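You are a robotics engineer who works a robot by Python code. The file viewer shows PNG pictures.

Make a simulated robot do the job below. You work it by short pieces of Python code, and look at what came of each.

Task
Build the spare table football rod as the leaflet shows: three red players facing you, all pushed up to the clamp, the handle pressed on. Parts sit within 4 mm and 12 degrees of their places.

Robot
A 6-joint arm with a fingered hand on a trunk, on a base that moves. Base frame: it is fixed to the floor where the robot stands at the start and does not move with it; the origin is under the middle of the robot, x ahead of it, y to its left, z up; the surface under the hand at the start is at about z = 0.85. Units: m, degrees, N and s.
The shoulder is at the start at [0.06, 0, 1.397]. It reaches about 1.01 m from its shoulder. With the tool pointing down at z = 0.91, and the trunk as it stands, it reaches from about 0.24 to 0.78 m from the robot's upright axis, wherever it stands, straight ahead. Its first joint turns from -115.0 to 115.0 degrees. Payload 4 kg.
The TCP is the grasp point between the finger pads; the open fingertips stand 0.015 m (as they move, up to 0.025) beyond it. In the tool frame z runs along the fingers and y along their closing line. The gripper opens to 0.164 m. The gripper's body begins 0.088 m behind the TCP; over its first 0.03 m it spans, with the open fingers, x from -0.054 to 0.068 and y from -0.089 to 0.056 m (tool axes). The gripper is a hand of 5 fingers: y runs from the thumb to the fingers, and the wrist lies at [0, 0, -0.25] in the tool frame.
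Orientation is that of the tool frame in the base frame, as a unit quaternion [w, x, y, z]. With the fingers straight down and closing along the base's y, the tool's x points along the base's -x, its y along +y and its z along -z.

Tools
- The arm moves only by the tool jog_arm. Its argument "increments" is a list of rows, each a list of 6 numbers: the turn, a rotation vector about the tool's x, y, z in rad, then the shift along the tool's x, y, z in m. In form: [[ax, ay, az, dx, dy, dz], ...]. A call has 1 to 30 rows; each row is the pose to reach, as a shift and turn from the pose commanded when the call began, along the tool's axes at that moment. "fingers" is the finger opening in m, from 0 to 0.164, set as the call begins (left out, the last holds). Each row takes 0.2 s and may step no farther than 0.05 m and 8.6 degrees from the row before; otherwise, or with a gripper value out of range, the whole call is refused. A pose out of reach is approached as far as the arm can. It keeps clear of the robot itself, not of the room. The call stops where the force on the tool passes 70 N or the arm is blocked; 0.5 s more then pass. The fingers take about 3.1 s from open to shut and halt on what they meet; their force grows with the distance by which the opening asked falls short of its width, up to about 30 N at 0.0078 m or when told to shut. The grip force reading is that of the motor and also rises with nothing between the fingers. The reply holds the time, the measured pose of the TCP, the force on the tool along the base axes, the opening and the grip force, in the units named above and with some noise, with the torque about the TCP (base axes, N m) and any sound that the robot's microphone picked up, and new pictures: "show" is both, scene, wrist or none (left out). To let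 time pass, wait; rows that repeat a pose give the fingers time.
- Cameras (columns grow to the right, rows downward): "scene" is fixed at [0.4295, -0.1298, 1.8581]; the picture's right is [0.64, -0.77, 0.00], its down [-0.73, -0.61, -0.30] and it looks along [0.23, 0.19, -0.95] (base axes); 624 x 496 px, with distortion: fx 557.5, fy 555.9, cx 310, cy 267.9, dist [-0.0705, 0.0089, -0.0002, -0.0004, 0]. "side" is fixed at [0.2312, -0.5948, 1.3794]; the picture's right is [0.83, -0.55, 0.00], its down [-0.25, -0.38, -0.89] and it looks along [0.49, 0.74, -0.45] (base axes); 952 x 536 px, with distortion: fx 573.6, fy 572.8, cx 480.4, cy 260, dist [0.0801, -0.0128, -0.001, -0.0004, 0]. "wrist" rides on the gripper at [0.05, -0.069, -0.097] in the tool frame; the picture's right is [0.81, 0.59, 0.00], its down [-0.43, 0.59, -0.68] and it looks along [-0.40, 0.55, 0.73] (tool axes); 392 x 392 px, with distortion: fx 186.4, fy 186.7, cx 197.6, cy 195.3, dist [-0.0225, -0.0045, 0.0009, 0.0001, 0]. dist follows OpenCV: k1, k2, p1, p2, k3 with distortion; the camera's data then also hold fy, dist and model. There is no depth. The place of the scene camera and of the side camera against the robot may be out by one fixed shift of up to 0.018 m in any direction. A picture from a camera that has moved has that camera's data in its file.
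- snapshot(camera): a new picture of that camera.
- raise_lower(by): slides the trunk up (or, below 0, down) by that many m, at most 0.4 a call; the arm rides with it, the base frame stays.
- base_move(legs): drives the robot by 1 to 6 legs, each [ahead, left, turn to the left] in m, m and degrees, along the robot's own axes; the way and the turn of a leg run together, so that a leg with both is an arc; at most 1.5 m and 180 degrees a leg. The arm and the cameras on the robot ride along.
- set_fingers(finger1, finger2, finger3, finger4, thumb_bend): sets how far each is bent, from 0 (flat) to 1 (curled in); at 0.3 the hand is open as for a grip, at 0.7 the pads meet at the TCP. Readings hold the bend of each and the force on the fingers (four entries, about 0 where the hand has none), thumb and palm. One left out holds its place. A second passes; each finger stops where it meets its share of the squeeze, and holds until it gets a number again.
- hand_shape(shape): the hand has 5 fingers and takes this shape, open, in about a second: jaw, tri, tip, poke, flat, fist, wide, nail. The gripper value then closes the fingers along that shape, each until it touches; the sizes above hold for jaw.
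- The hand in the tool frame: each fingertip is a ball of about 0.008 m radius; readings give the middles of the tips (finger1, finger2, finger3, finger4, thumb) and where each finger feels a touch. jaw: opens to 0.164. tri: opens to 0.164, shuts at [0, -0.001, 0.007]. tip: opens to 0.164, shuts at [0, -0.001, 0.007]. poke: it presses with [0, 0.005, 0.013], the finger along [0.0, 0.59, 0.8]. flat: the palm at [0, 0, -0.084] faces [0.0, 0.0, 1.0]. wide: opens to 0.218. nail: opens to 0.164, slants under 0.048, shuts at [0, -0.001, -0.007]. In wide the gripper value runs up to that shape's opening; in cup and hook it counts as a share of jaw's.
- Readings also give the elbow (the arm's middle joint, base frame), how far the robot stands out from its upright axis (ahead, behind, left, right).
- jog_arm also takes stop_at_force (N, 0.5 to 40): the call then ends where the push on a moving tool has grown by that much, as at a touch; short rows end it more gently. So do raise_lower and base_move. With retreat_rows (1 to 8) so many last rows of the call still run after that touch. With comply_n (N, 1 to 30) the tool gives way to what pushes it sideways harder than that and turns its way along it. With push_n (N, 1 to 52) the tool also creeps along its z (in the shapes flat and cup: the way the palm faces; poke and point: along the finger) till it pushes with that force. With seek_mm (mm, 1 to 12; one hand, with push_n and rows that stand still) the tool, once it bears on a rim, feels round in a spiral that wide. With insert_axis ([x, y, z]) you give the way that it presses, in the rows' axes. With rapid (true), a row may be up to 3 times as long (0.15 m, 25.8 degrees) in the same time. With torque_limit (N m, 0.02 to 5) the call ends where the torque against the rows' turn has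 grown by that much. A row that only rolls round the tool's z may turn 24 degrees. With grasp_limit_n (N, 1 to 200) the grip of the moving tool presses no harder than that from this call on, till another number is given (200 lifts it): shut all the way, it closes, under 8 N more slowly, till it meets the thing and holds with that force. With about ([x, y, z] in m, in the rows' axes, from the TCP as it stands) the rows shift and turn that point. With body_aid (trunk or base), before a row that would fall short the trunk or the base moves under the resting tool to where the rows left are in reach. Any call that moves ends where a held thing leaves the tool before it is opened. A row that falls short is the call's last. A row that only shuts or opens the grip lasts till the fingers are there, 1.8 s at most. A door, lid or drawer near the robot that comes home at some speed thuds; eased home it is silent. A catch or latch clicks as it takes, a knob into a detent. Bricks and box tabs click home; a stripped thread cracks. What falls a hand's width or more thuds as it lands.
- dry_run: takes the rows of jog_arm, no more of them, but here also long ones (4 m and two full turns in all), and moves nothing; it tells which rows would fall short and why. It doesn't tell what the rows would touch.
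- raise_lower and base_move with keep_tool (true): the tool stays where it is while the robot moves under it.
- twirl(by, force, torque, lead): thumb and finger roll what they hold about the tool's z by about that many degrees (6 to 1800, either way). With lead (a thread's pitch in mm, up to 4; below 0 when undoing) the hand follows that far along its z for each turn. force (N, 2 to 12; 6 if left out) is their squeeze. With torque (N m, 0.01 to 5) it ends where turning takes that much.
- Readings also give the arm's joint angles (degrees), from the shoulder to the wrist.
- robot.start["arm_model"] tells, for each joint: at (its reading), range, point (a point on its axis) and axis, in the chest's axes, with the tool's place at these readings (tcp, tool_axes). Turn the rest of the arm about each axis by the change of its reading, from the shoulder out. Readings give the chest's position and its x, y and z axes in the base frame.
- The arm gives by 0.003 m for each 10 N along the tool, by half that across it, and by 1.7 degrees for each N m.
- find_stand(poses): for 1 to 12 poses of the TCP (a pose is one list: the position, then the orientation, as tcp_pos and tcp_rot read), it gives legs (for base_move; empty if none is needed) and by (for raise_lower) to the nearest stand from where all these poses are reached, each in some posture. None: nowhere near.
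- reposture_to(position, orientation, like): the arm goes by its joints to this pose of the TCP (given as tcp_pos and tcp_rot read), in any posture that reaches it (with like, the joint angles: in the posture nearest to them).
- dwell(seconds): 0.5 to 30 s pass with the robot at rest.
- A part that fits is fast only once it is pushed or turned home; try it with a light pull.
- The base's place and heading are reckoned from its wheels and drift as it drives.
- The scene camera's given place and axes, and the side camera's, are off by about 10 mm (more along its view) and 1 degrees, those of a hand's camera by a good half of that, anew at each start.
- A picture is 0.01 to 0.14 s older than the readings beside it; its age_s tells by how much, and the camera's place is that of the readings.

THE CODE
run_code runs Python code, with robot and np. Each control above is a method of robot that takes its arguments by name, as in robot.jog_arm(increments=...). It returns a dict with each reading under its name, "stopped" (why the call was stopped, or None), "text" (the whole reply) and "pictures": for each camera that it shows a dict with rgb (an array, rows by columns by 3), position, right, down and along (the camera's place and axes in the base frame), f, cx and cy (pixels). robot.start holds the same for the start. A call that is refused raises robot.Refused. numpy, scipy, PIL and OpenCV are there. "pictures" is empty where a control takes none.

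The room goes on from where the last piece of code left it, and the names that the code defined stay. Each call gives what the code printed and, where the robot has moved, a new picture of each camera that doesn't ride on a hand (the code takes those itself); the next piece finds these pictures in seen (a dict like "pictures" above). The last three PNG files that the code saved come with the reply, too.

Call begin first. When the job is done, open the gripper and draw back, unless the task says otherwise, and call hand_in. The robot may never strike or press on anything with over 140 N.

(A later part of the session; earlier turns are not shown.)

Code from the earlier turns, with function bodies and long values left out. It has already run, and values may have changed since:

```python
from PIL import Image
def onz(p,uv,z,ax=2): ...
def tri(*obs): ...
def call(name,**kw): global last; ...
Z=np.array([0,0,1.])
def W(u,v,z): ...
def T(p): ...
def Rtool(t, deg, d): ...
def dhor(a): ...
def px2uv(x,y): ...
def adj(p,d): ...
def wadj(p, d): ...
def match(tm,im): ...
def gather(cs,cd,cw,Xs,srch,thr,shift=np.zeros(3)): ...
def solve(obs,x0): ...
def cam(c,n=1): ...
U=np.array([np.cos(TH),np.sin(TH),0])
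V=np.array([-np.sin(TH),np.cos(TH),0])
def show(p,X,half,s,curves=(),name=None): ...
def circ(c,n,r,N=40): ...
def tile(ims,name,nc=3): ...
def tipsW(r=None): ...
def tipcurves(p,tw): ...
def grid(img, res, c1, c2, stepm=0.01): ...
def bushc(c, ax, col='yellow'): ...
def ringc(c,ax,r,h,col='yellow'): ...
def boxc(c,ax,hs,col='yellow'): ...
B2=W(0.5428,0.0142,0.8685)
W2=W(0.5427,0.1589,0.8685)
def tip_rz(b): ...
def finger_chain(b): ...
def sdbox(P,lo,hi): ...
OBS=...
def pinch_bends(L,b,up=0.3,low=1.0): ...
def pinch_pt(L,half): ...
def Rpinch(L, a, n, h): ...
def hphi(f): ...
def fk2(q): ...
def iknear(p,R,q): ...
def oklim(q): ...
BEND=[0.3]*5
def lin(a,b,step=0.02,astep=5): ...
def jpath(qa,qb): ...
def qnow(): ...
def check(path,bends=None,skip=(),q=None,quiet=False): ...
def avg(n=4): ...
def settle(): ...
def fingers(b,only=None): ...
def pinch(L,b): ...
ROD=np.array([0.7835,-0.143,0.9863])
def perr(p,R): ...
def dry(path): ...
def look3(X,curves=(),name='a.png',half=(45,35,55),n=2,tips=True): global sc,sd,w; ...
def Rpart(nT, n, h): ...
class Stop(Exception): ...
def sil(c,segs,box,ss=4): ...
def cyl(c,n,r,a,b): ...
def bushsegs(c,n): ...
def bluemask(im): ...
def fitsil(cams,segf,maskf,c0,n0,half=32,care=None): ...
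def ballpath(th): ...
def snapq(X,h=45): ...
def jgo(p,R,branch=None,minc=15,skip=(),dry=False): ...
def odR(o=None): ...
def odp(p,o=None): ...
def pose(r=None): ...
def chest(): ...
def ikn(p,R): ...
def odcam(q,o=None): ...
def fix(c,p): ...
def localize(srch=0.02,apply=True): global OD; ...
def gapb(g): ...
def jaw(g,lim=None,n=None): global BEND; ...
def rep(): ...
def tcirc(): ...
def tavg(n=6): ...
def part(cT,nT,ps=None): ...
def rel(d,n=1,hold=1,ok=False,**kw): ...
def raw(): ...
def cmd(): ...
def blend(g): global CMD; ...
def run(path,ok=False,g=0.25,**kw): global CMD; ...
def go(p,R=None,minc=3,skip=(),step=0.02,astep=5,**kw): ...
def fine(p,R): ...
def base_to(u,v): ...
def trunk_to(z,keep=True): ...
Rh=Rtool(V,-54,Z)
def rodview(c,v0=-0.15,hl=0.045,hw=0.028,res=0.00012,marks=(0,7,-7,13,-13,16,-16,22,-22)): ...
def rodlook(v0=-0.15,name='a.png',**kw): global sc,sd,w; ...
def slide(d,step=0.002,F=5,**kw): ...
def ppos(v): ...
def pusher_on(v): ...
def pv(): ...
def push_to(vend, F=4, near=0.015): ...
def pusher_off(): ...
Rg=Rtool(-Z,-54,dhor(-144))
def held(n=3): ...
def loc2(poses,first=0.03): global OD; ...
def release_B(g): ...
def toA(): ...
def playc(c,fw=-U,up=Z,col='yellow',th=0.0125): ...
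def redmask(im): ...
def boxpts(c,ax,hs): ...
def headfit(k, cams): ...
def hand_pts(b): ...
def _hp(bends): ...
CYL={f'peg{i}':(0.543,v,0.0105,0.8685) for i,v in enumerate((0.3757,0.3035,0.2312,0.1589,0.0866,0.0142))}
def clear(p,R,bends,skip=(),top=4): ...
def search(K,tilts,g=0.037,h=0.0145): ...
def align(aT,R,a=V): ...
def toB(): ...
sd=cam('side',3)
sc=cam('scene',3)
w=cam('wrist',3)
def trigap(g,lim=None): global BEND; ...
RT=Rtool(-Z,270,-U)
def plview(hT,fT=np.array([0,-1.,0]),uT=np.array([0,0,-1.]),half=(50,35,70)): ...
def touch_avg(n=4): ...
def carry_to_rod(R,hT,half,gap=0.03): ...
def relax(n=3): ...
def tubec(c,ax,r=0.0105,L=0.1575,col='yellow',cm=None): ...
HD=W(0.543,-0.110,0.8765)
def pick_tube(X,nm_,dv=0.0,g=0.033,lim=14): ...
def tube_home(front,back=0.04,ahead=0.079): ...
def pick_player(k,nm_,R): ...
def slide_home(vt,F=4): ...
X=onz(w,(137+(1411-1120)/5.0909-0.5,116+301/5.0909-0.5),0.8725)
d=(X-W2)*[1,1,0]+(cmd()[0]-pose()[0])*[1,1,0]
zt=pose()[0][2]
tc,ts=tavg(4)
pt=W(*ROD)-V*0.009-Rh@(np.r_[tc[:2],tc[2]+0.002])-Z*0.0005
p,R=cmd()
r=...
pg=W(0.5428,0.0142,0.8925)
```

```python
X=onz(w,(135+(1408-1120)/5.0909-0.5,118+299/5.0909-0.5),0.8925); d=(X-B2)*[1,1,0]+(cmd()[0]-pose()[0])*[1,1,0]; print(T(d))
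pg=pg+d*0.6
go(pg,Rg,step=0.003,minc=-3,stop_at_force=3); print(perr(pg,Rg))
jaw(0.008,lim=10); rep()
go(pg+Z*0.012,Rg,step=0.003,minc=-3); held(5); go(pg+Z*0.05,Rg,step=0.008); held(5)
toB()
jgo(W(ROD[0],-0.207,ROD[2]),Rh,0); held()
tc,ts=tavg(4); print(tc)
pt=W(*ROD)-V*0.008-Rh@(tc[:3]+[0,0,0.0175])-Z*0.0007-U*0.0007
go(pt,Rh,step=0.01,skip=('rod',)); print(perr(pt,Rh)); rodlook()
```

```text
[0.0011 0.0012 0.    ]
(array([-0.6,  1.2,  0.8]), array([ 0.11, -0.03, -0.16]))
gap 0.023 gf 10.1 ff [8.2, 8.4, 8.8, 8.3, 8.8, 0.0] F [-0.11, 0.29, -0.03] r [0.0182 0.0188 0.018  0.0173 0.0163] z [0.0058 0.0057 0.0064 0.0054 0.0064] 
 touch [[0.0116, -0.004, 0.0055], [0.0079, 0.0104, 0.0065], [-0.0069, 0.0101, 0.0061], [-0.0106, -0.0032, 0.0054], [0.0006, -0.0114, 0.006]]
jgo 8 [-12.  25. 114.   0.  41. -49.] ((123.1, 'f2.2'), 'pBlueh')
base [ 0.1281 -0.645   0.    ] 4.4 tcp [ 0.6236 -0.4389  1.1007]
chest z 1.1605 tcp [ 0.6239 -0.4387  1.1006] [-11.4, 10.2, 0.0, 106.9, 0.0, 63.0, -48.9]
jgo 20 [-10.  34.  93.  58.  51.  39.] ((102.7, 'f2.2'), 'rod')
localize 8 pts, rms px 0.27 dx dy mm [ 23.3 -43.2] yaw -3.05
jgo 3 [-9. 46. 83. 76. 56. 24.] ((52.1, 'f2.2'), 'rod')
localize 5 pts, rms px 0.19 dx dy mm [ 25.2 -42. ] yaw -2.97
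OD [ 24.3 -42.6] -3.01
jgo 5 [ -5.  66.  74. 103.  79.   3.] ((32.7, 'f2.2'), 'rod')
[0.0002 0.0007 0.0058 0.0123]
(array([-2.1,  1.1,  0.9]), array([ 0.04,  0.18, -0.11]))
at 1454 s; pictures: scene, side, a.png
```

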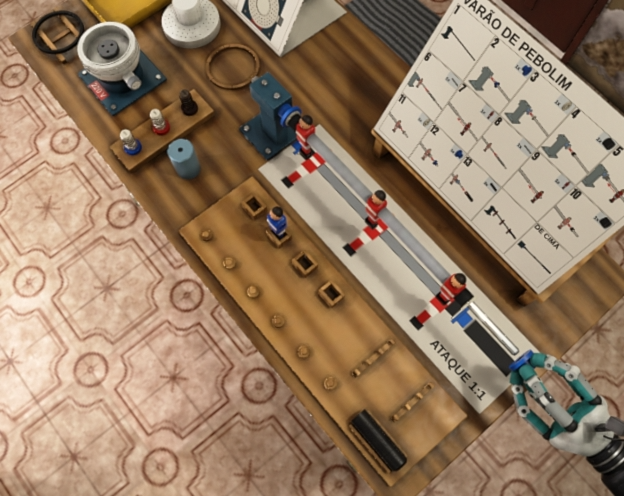

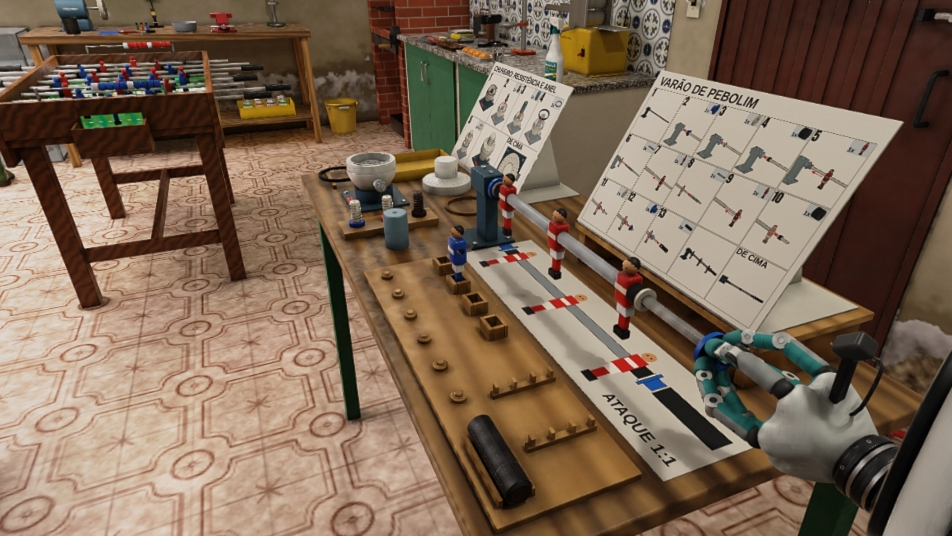

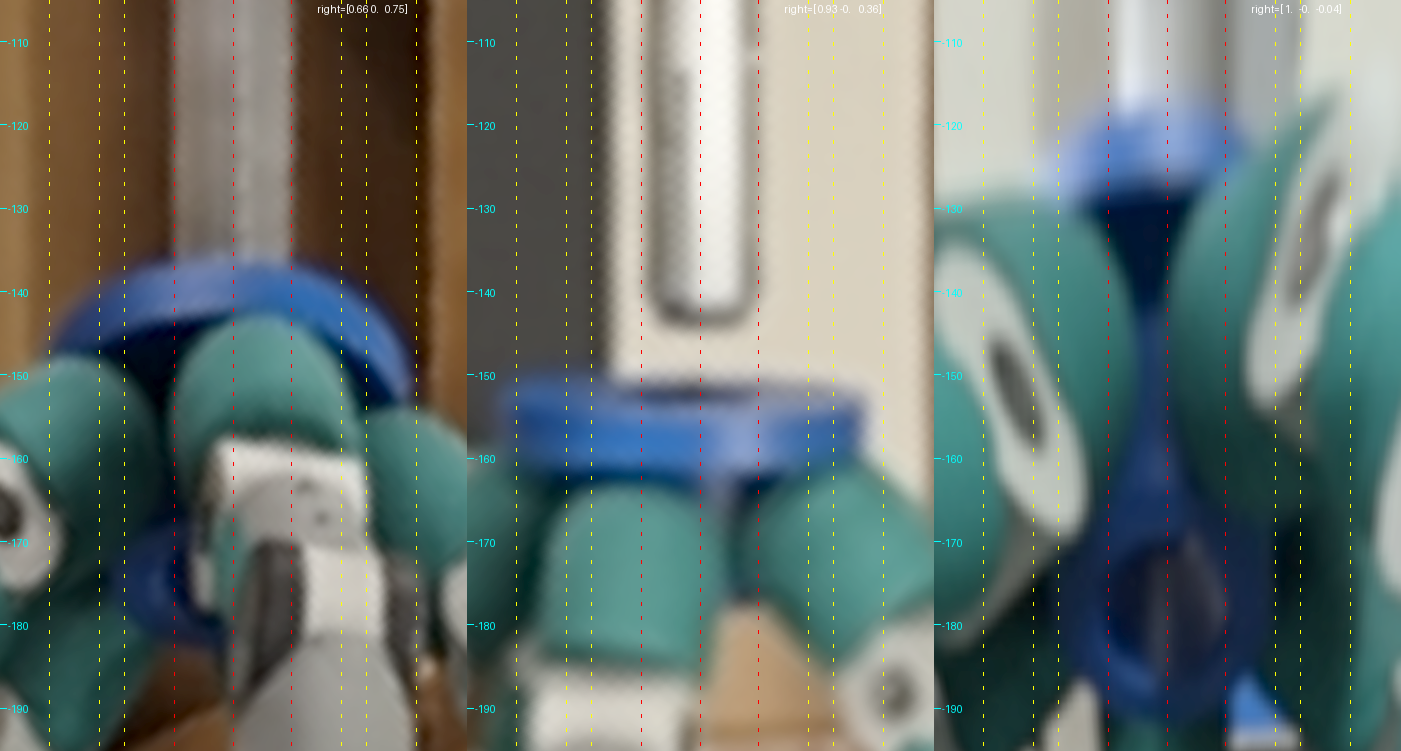

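```python
p,R=cmd(); run([(p+U*0.002-Z*0.0004,R)]*2,g=0)
r=slide(V*0.028,0.001,F=4)
if not r['stopped']: r=slide(V*0.055,0.004,F=5)
if r['stopped']: raise Stop('threading')
rodlook(-0.09)
```

```text
at [ 0.7834 -0.1456  0.9851] F [-0.1 -0.2 -0.4] ff [8.2, 8.2, 9.0, 7.7, 8.8, 0.0]
at [ 0.7829 -0.0914  0.9862] F [-0.1  0.1 -0.3] ff [8.2, 8.4, 9.6, 8.1, 9.3, 0.1]
at 1465 s; pictures: scene, side, a.png
```

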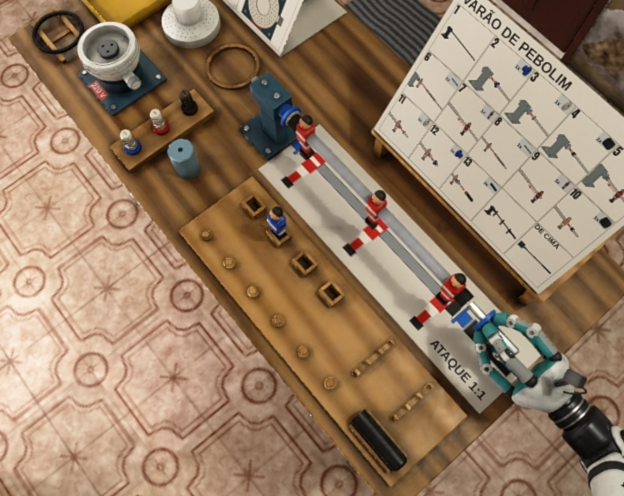

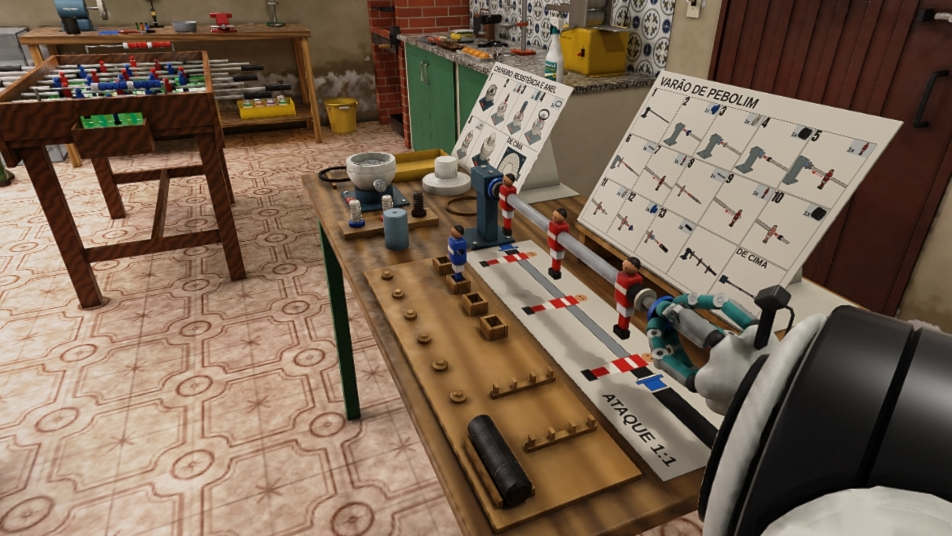

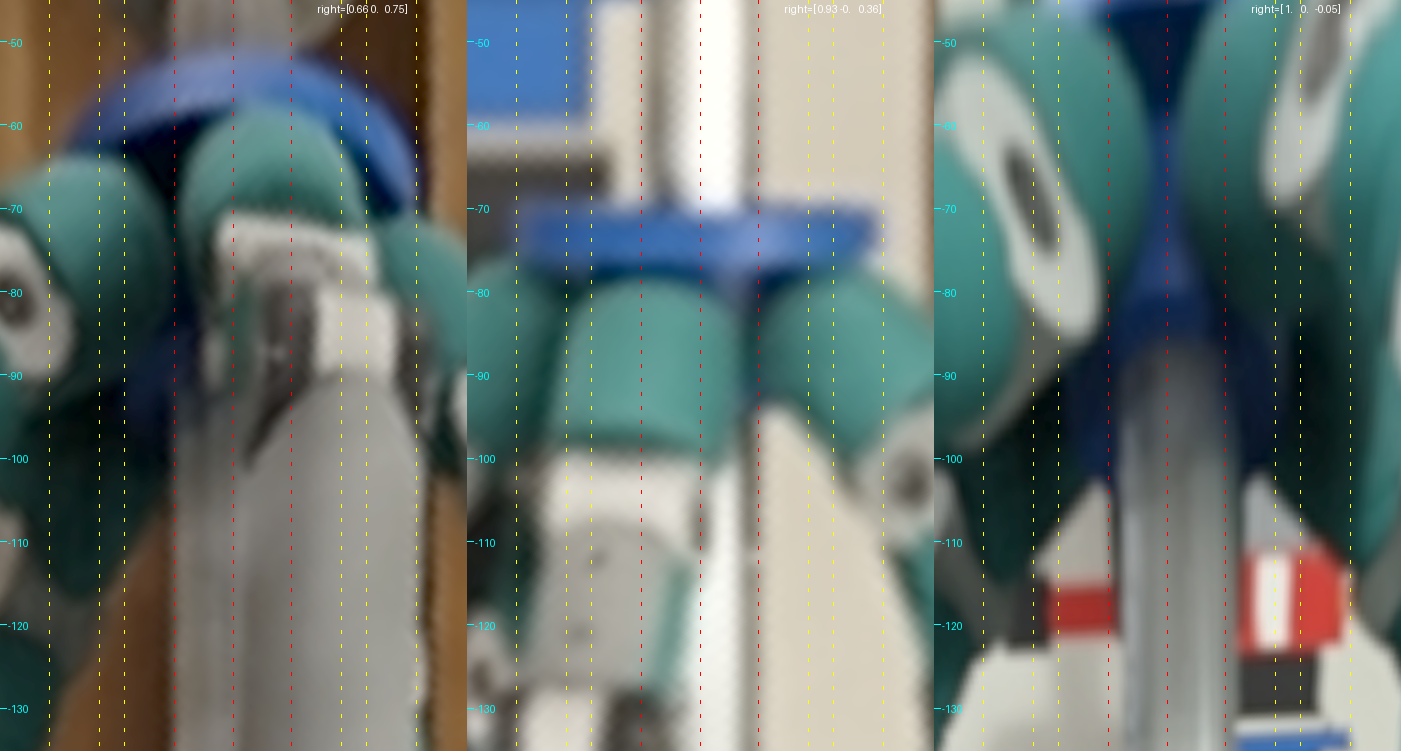

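```python
release_B(0.05); toA()
pusher_on(-0.12)
push_to(-0.063)
pusher_off()
call('hand_shape',shape='tri'); trigap(0.10)
jgo(W(0.56,0.02,1.06),Rtool(-Z,-54,dhor(110)),0); go(W(0.55,-0.0,0.95)); call('dwell',seconds=0.5)
sd=cam('side',3);sc=cam('scene',3);w=cam('wrist',4)
def gam(c,g=0.5): q=dict(c); q['rgb']=(255*(c['rgb']/255.)**g).astype(np.uint8); return q
tile([show(gam(w),HD+V*0.03,55,7),show(gam(sd),HD,65,6,tubec(HD,V,.016,.11,cm=sd))],'a.png')
tile([rodview(sc,-0.04),rodview(sd,-0.04)],'b.png')
```

```text
jgo 8 [-9. 26. 96. 55. 54. 42.] ((33.0, 'f2.2'), 'rod')
jgo 16 [ -8.  13. 100.   0.  66. -16.] ((163.5, 'f2.2'), 'rod')
chest z 1.3295 tcp [ 0.6609 -0.4708  1.1192] [-7.7, 26.3, 0.0, 108.5, 0.1, 45.0, -16.3]
base [ 0.1204 -0.0319  0.    ] 5.0 tcp [0.6573 0.1545 1.1199]
jgo 3 [ -1.  29. 107.   0.  43. -22.] ((97.6, 'f3.2'), 'plr2')
localize 12 pts, rms px 0.15 dx dy mm [ 25.2 -35.4] yaw -3.19
jgo 4 [ -3.  44.  86.   3.  61. -22.] ((36.0, 'f3.2'), 'plr2')
localize 10 pts, rms px 0.18 dx dy mm [ 26.7 -35. ] yaw -3.18
OD [ 26.  -35.2] -3.19
jgo 29 [ 37.  44.  91.  41.  58. 107.] ((26.8, 'f2.2'), 'plr3')
tips [[-17.4, 1.1, -3.8], [17.0, 0.6, 3.5]] [0.0, 0.1, 0.0, 0.0, 0.0, 0.0]
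v -0.0865 F [-0.  -0.2 -0. ] [0.1, 0.1, 0.0, 0.0, 0.1, 0.0]
STOPPED jog_arm stopped in row 20: the force on the tool changed by as much as was asked; the commanded pose now lies on the row's line, as far along as the tool got
at [ 0.7827 -0.0754  0.9878] F [-0.1 -3.1 -0.2] ff [0.1, 0.0, 2.1, 0.1, 1.3, 0.1]
rear face at -0.058
STOPPED jog_arm stopped in row 4: the held thing left the tool; the commanded pose is now the measured one
jgo 20 [  7.  20. 133.   0.  28.  39.] ((38.1, 'f1.2'), 'plr3')
at 1537 s; pictures: scene, side, a.png, b.png
```

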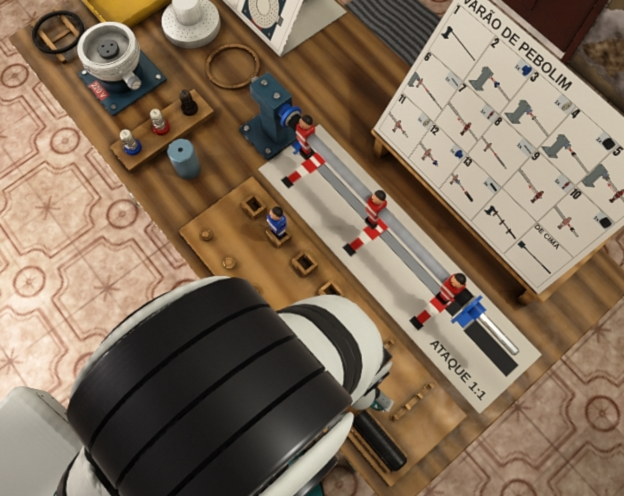

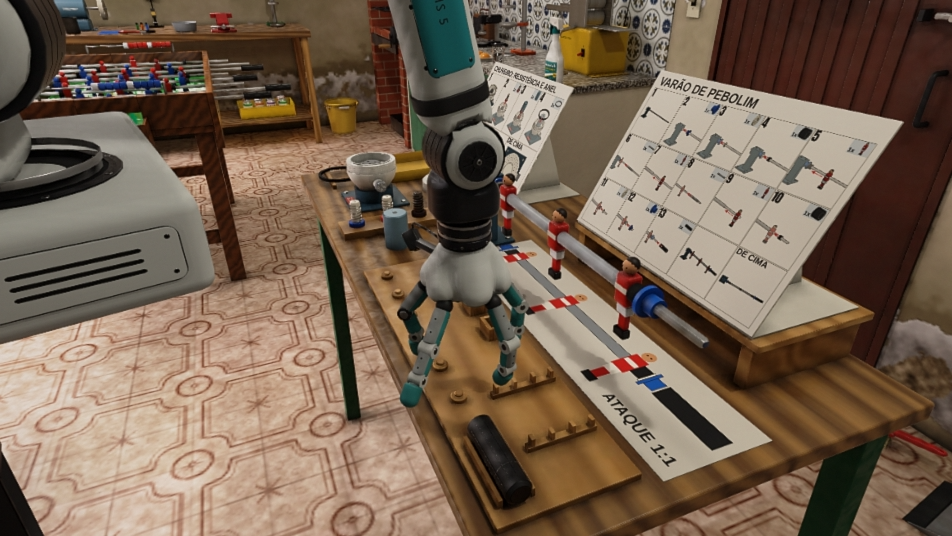

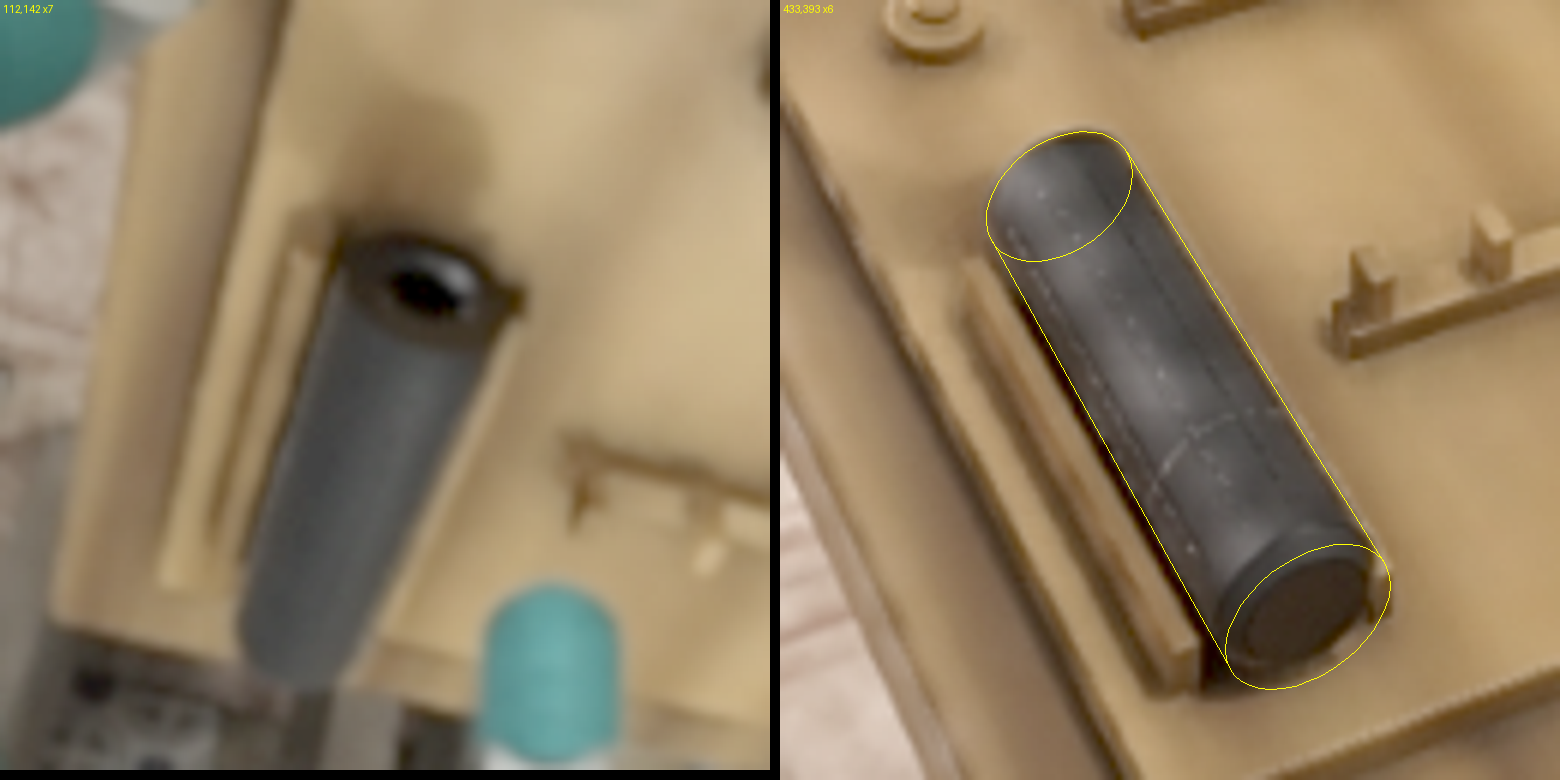

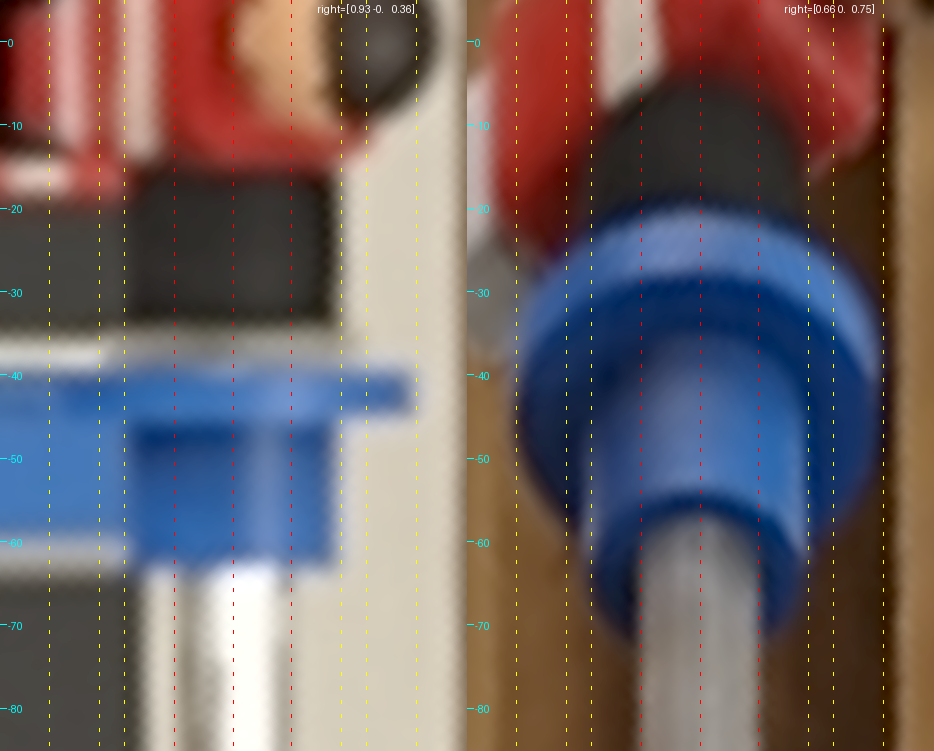

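```python
print(T(tri((sd,(433+(975-780)/6,393+258/6)),(w,(112+300/7,142+252/7)))[0]))
HD=W(0.543,-0.1085,0.8765)
go(W(0.55,0.0,1.03)); trigap(0.046)
pg=HD+Z*0.0062+U*0.0025
jgo(pg+Z*0.13,RT,0); go(pg+Z*0.03,RT,skip=('handle','hrail')); print(fine(pg+Z*0.03,RT))
look3(HD,tubec(HD,V,.016,.11),half=(70,45,90))
trigap(0.042)
r=slide(-Z*0.018,0.003,F=3)
if not r['stopped']: r=slide(-Z*0.0135,0.0007,F=2.5)
rep(); print('tips',(T(tipsW())-T(HD))[[1,2,4]]*1000)
```

```text
[ 0.522  -0.06    0.8719]
jgo 8 [ 27.  27. 132.   0.  21. -15.] ((106.8, 'f2.2'), 'handle')
(array([-0.2, -0. , -0.1]), array([ 0.05, -0.25, -0.16]))
at [ 0.5458 -0.1082  0.8943] F [-0.2  0.4  0.2] ff [0.0, 0.1, 0.1, 0.1, 0.1, 0.0]
STOPPED jog_arm stopped in row 19: the force on the tool changed by as much as was asked; the commanded pose now lies on the row's line, as far along as the tool got
at [ 0.5449 -0.1099  0.8848] F [-0.   0.   1.3] ff [0.0, 0.2, 0.2, 0.0, 1.1, 0.0]
gap 0.0416 gf 0.1 ff [0.0, 0.2, 0.2, 0.0, 1.1, 0.0] F [-0.04, 0.03, 1.33] r [0.1191 0.029  0.0291 0.1176 0.0295] z [-0.0109  0.007   0.0069 -0.0113  0.008 ] 
 touch [None, None, None, None, [0.0007, -0.0245, 0.0132]]
tips [[ 25.8959  14.9729   1.4268]
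 [ 25.9044 -17.8274   1.4717]
 [-27.5445  -1.1768   0.1781]]
at 1556 s; pictures: scene, side, a.png
```

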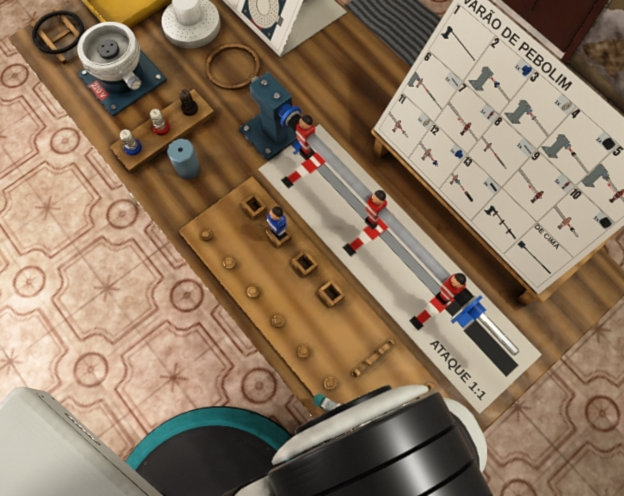

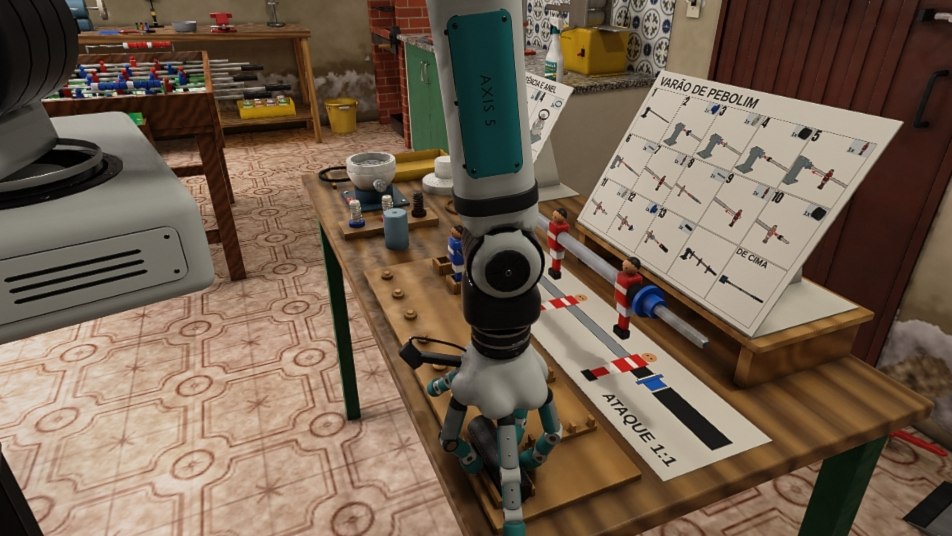

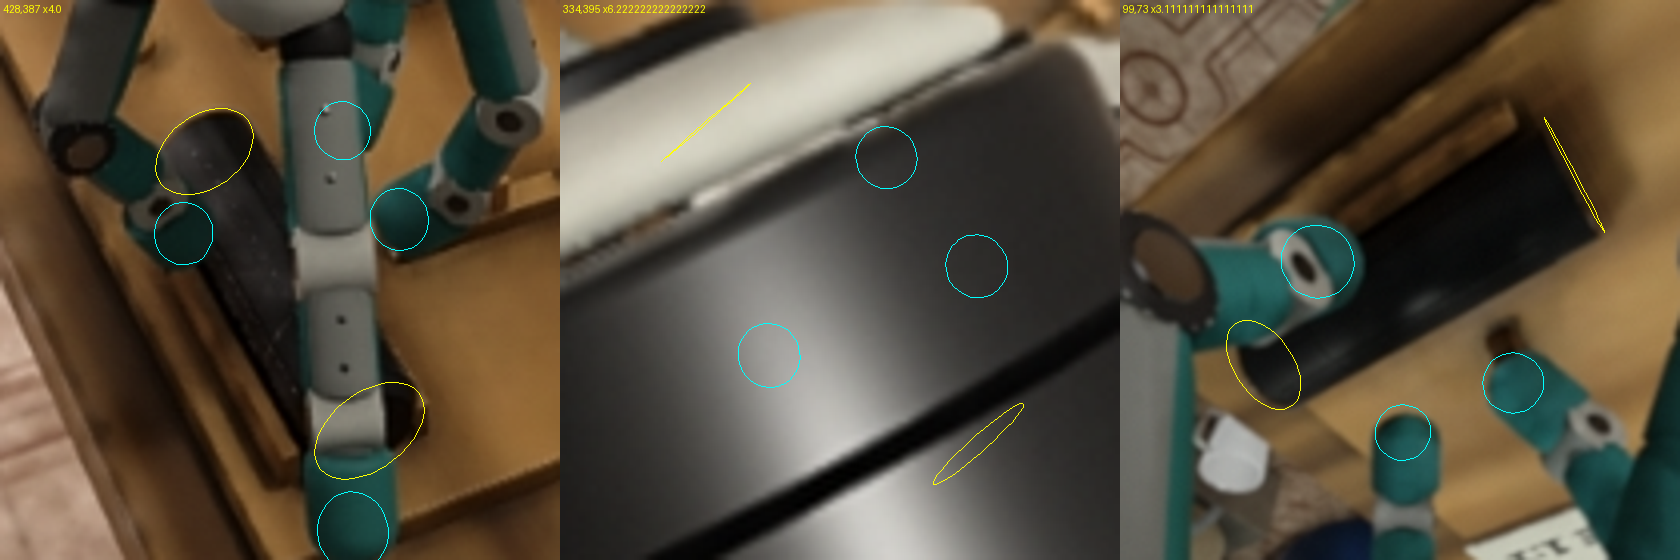

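```python
p,R=cmd(); pg=np.r_[p[:2],0.8872]; run([(pg+Z*0.001,RT),(pg,RT),(pg,RT)],g=0)
trigap(0.015,lim=9); rep()
OBS.pop('handle')
go(pg+Z*0.005,RT,step=0.0015,minc=-9); rep()
w0=cam('wrist',3); call('dwell',seconds=12); rep(); w1=cam('wrist',3)
hT=RT.T@(HD-pg); p,R=pose()
tile([show(gam(c),p+R@hT,90,4,tubec(p+R@hT,V,.016,.11,cm=c)) for c in(w0,w1)],'a.png')
```

```text
gap 0.0345 gf 8.9 ff [0.0, 4.1, 4.5, 0.1, 8.5, 0.0] F [1.04, -0.19, -0.09] r [0.0935 0.0249 0.0254 0.094  0.0251] z [0.0047 0.007  0.0074 0.0046 0.0069] 
 touch [None, [0.0164, 0.0172, 0.0159], [-0.0168, 0.0172, 0.0147], None, [-0.0018, -0.0258, 0.0151]]
gap 0.0335 gf 9.3 ff [0.0, 2.6, 2.4, 0.0, 5.5, 0.1] F [0.03, -0.12, -1.06] r [0.0935 0.0219 0.0222 0.094  0.0218] z [0.0047 0.0053 0.005  0.0046 0.0055] 
 touch [None, [0.0111, 0.0134, 0.0082], [-0.0114, 0.0117, 0.0074], None, [-0.0001, -0.0161, 0.0065]]
gap 0.0332 gf 8.9 ff [0.0, 2.9, 3.0, 0.0, 6.0, 0.1] F [0.01, -0.03, -0.68] r [0.0935 0.0216 0.0222 0.094  0.0202] z [0.0047 0.0062 0.005  0.0046 0.0042] 
 touch [None, [0.0118, 0.0129, 0.0084], [-0.0116, 0.0126, 0.007], None, [0.0002, -0.0158, 0.0072]]
at 1575 s; pictures: scene, side, a.png
```

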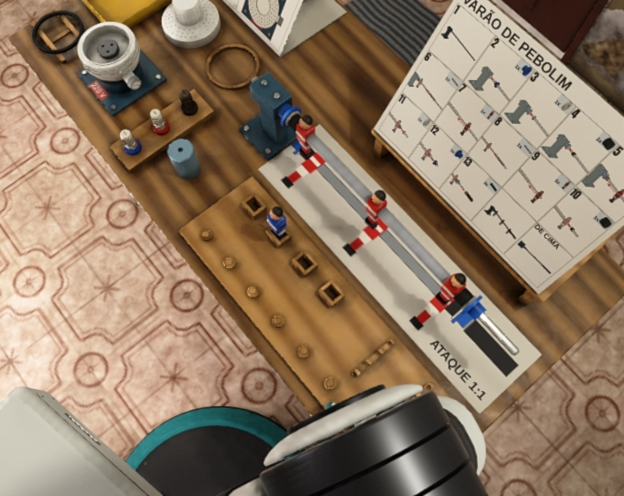

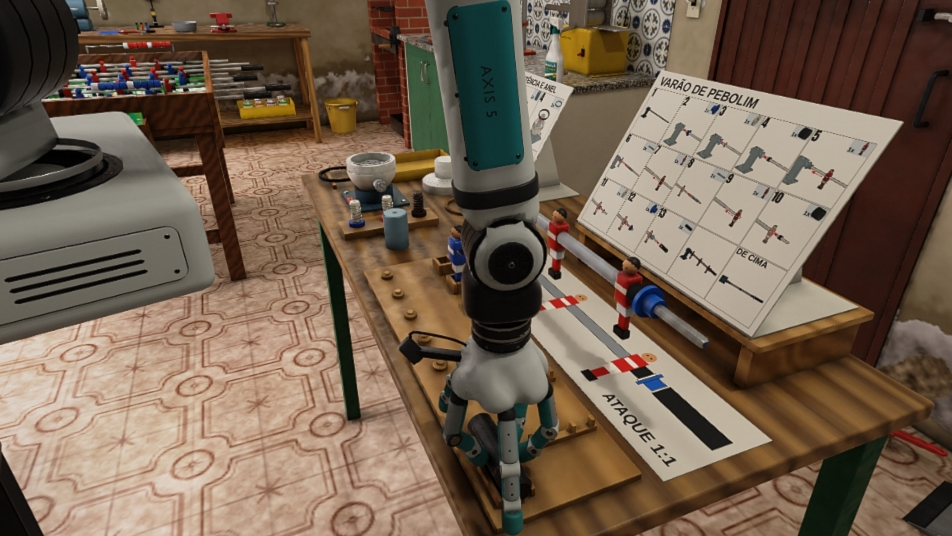

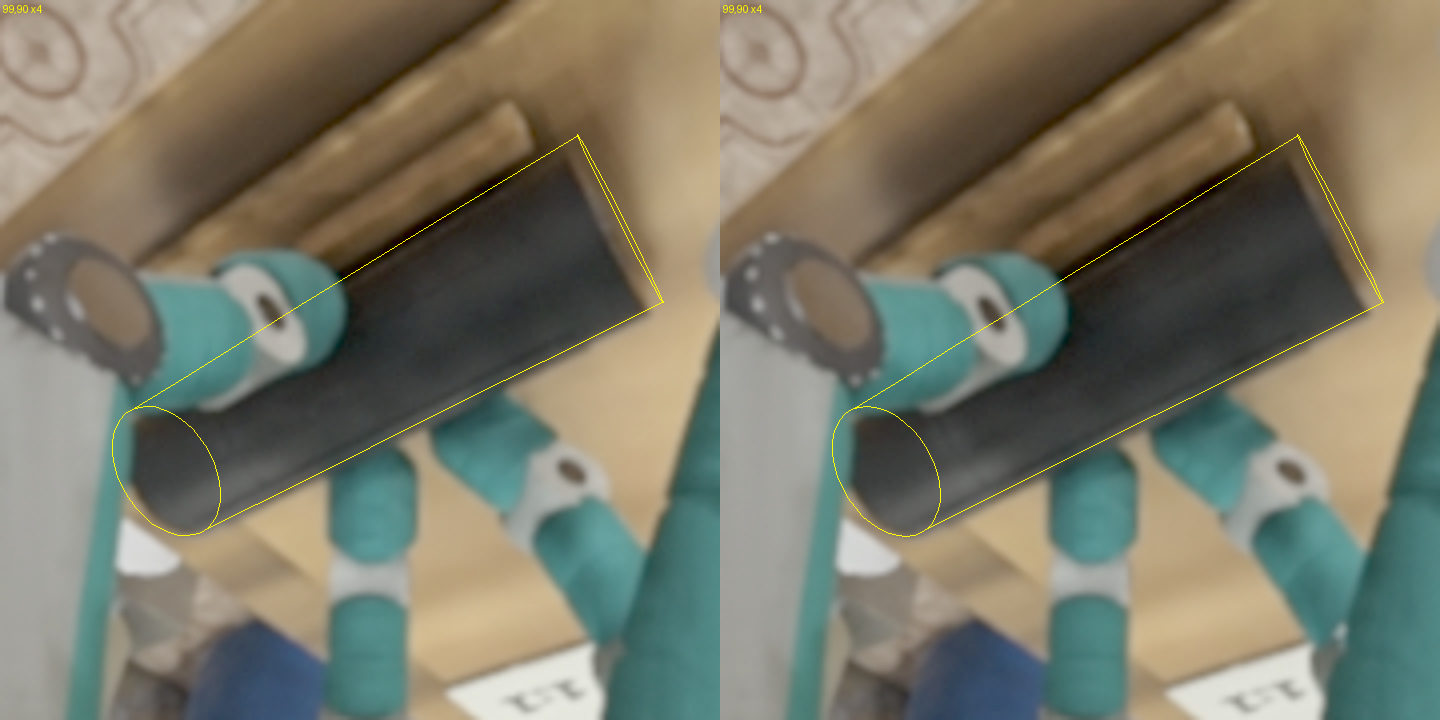

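```python
r=slide(V*0.047,0.004,F=3); held()
r=slide(-Z*0.008,0.0008,F=2); rep()
trigap(0.044); p,R=cmd(); go(p+Z*0.03,R,step=0.006,minc=-9)
HD2=W(0.543,-0.062,0.8765)
go(W(0.5455,-0.033,0.915),RT,minc=-9); call('dwell',seconds=0.5)
sd=cam('side',3);w=cam('wrist',3)
tile([show(gam(c),HD2,h,380/h,tubec(HD2,V,.016,.11,cm=c)) for c,h in((sd,70),(w,90))],'a.png')
```

```text
at [ 0.5452 -0.0614  0.8898] F [-0.1 -0.4 -0.6] ff [0.2, 3.0, 2.9, 0.1, 6.1, 0.0]
STOPPED jog_arm stopped in row 8: the force on the tool changed by as much as was asked; the commanded pose now lies on the row's line, as far along as the tool got
at [ 0.5463 -0.0607  0.8864] F [-0.8  0.5  0.6] ff [0.1, 3.1, 2.8, 0.0, 7.2, 0.1]
gap 0.0334 gf 8.9 ff [0.1, 3.1, 2.8, 0.0, 7.2, 0.1] F [-0.7, 0.62, 0.58] r [0.0935 0.0221 0.0222 0.094  0.0202] z [0.0047 0.0057 0.005  0.0046 0.0042] 
 touch [None, [0.0105, 0.0129, 0.0079], [-0.0124, 0.0137, 0.0069], None, [-0.0004, -0.0161, 0.0052]]
at 1587 s; pictures: scene, side, a.png
```

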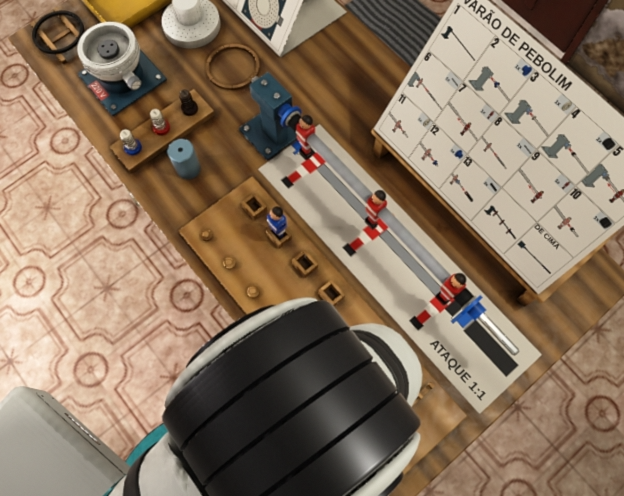

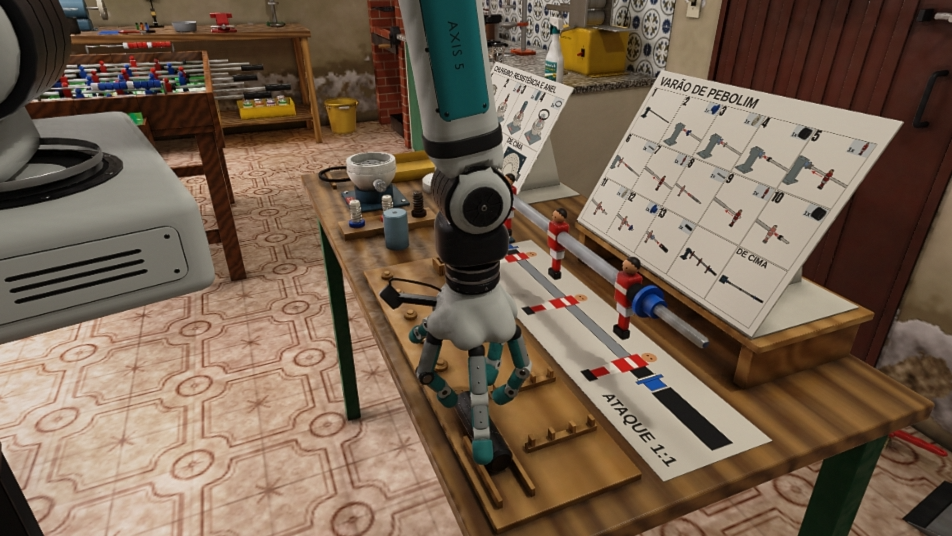

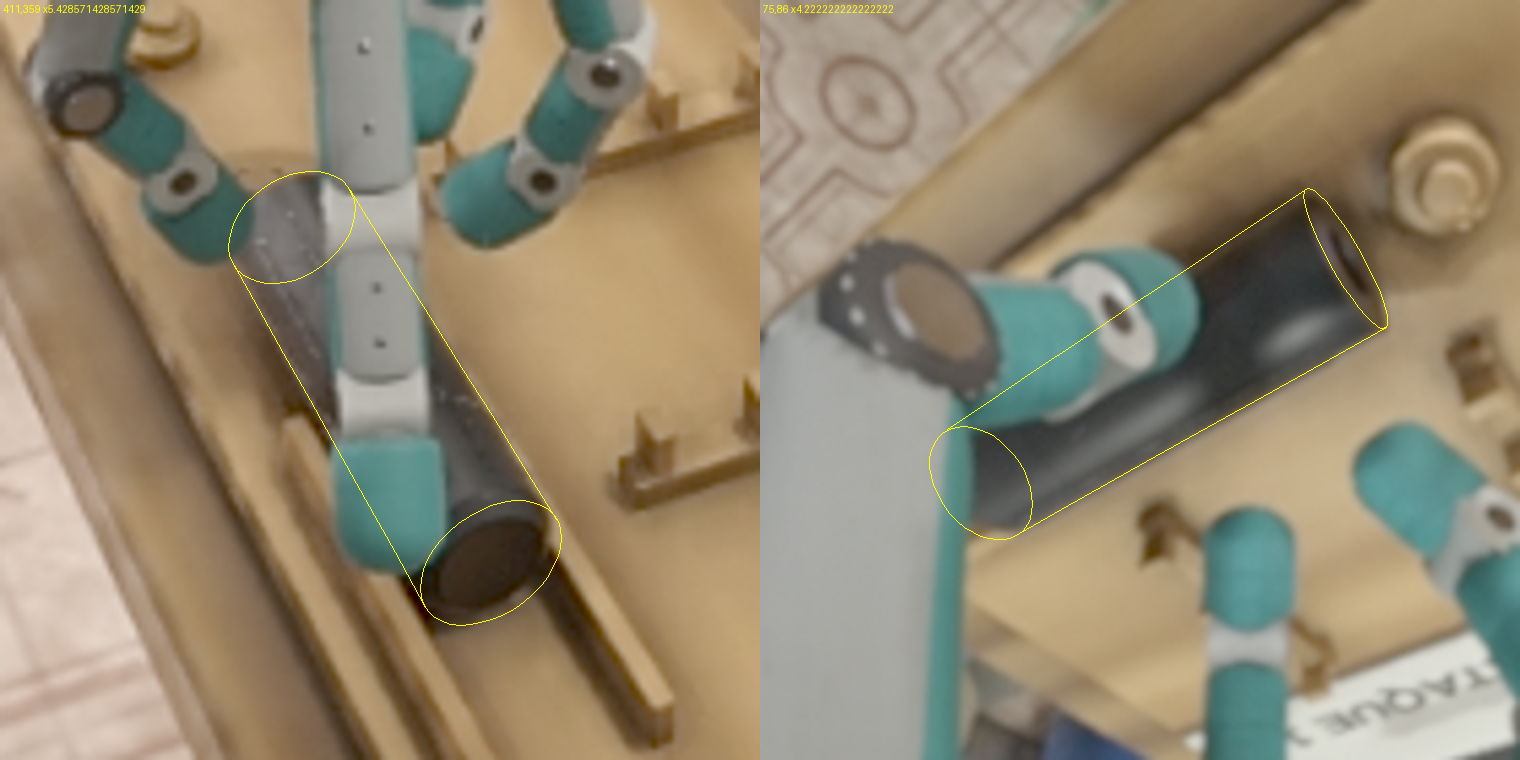

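```python
import inspect
print(T(pose()[0]))
print(OBS.keys(),CYL.keys())
```

```text
[ 0.5457 -0.0329  0.9162]
dict_keys(['table', 'tray', 'clamp', 'clampfoot', 'shelf', 'pBlue', 'cyl', 'pAs', 'pBlues', 'pCs', 'pDs', 'plr1', 'hrail', 'plr2', 'plr3', 'tubes', 'cradle1', 'cradle2']) dict_keys(['peg0', 'peg1', 'peg2', 'peg3', 'peg4', 'peg5', 'pin0', 'pin1', 'pin2', 'pin3', 'pin4', 'pin5'])
at 1587 s; pictures: none, as the robot has not moved
```

```python
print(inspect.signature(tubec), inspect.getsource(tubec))
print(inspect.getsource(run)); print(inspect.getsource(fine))
look3(HD2,[],half=(70,55,110))
Image.fromarray(sc['rgb']).resize((1248,992),Image.BICUBIC).save('b.png')
Image.fromarray(sd['rgb']).resize((1428,804),Image.BICUBIC).save('c.png')
print(T(tipsW()))
```

```text
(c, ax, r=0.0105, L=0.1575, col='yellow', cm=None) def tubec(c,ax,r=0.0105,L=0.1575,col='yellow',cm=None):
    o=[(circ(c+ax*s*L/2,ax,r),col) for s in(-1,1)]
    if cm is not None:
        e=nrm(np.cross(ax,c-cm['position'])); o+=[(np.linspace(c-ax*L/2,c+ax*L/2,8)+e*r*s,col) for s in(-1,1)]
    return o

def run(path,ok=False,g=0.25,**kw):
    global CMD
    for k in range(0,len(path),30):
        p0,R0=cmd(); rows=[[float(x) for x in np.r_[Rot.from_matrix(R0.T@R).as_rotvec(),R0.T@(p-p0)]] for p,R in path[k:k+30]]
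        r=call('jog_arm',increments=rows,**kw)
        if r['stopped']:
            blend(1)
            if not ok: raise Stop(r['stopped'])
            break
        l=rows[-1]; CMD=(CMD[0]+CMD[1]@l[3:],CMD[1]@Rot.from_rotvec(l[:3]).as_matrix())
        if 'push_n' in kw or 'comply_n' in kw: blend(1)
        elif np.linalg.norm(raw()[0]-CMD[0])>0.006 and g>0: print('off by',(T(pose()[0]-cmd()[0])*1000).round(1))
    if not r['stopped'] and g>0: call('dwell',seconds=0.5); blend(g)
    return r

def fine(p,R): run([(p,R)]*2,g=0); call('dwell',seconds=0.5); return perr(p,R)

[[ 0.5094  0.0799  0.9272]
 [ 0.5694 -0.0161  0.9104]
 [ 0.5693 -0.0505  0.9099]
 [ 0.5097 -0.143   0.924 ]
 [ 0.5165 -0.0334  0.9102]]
at 1587 s; pictures: a.png, b.png, c.png
```

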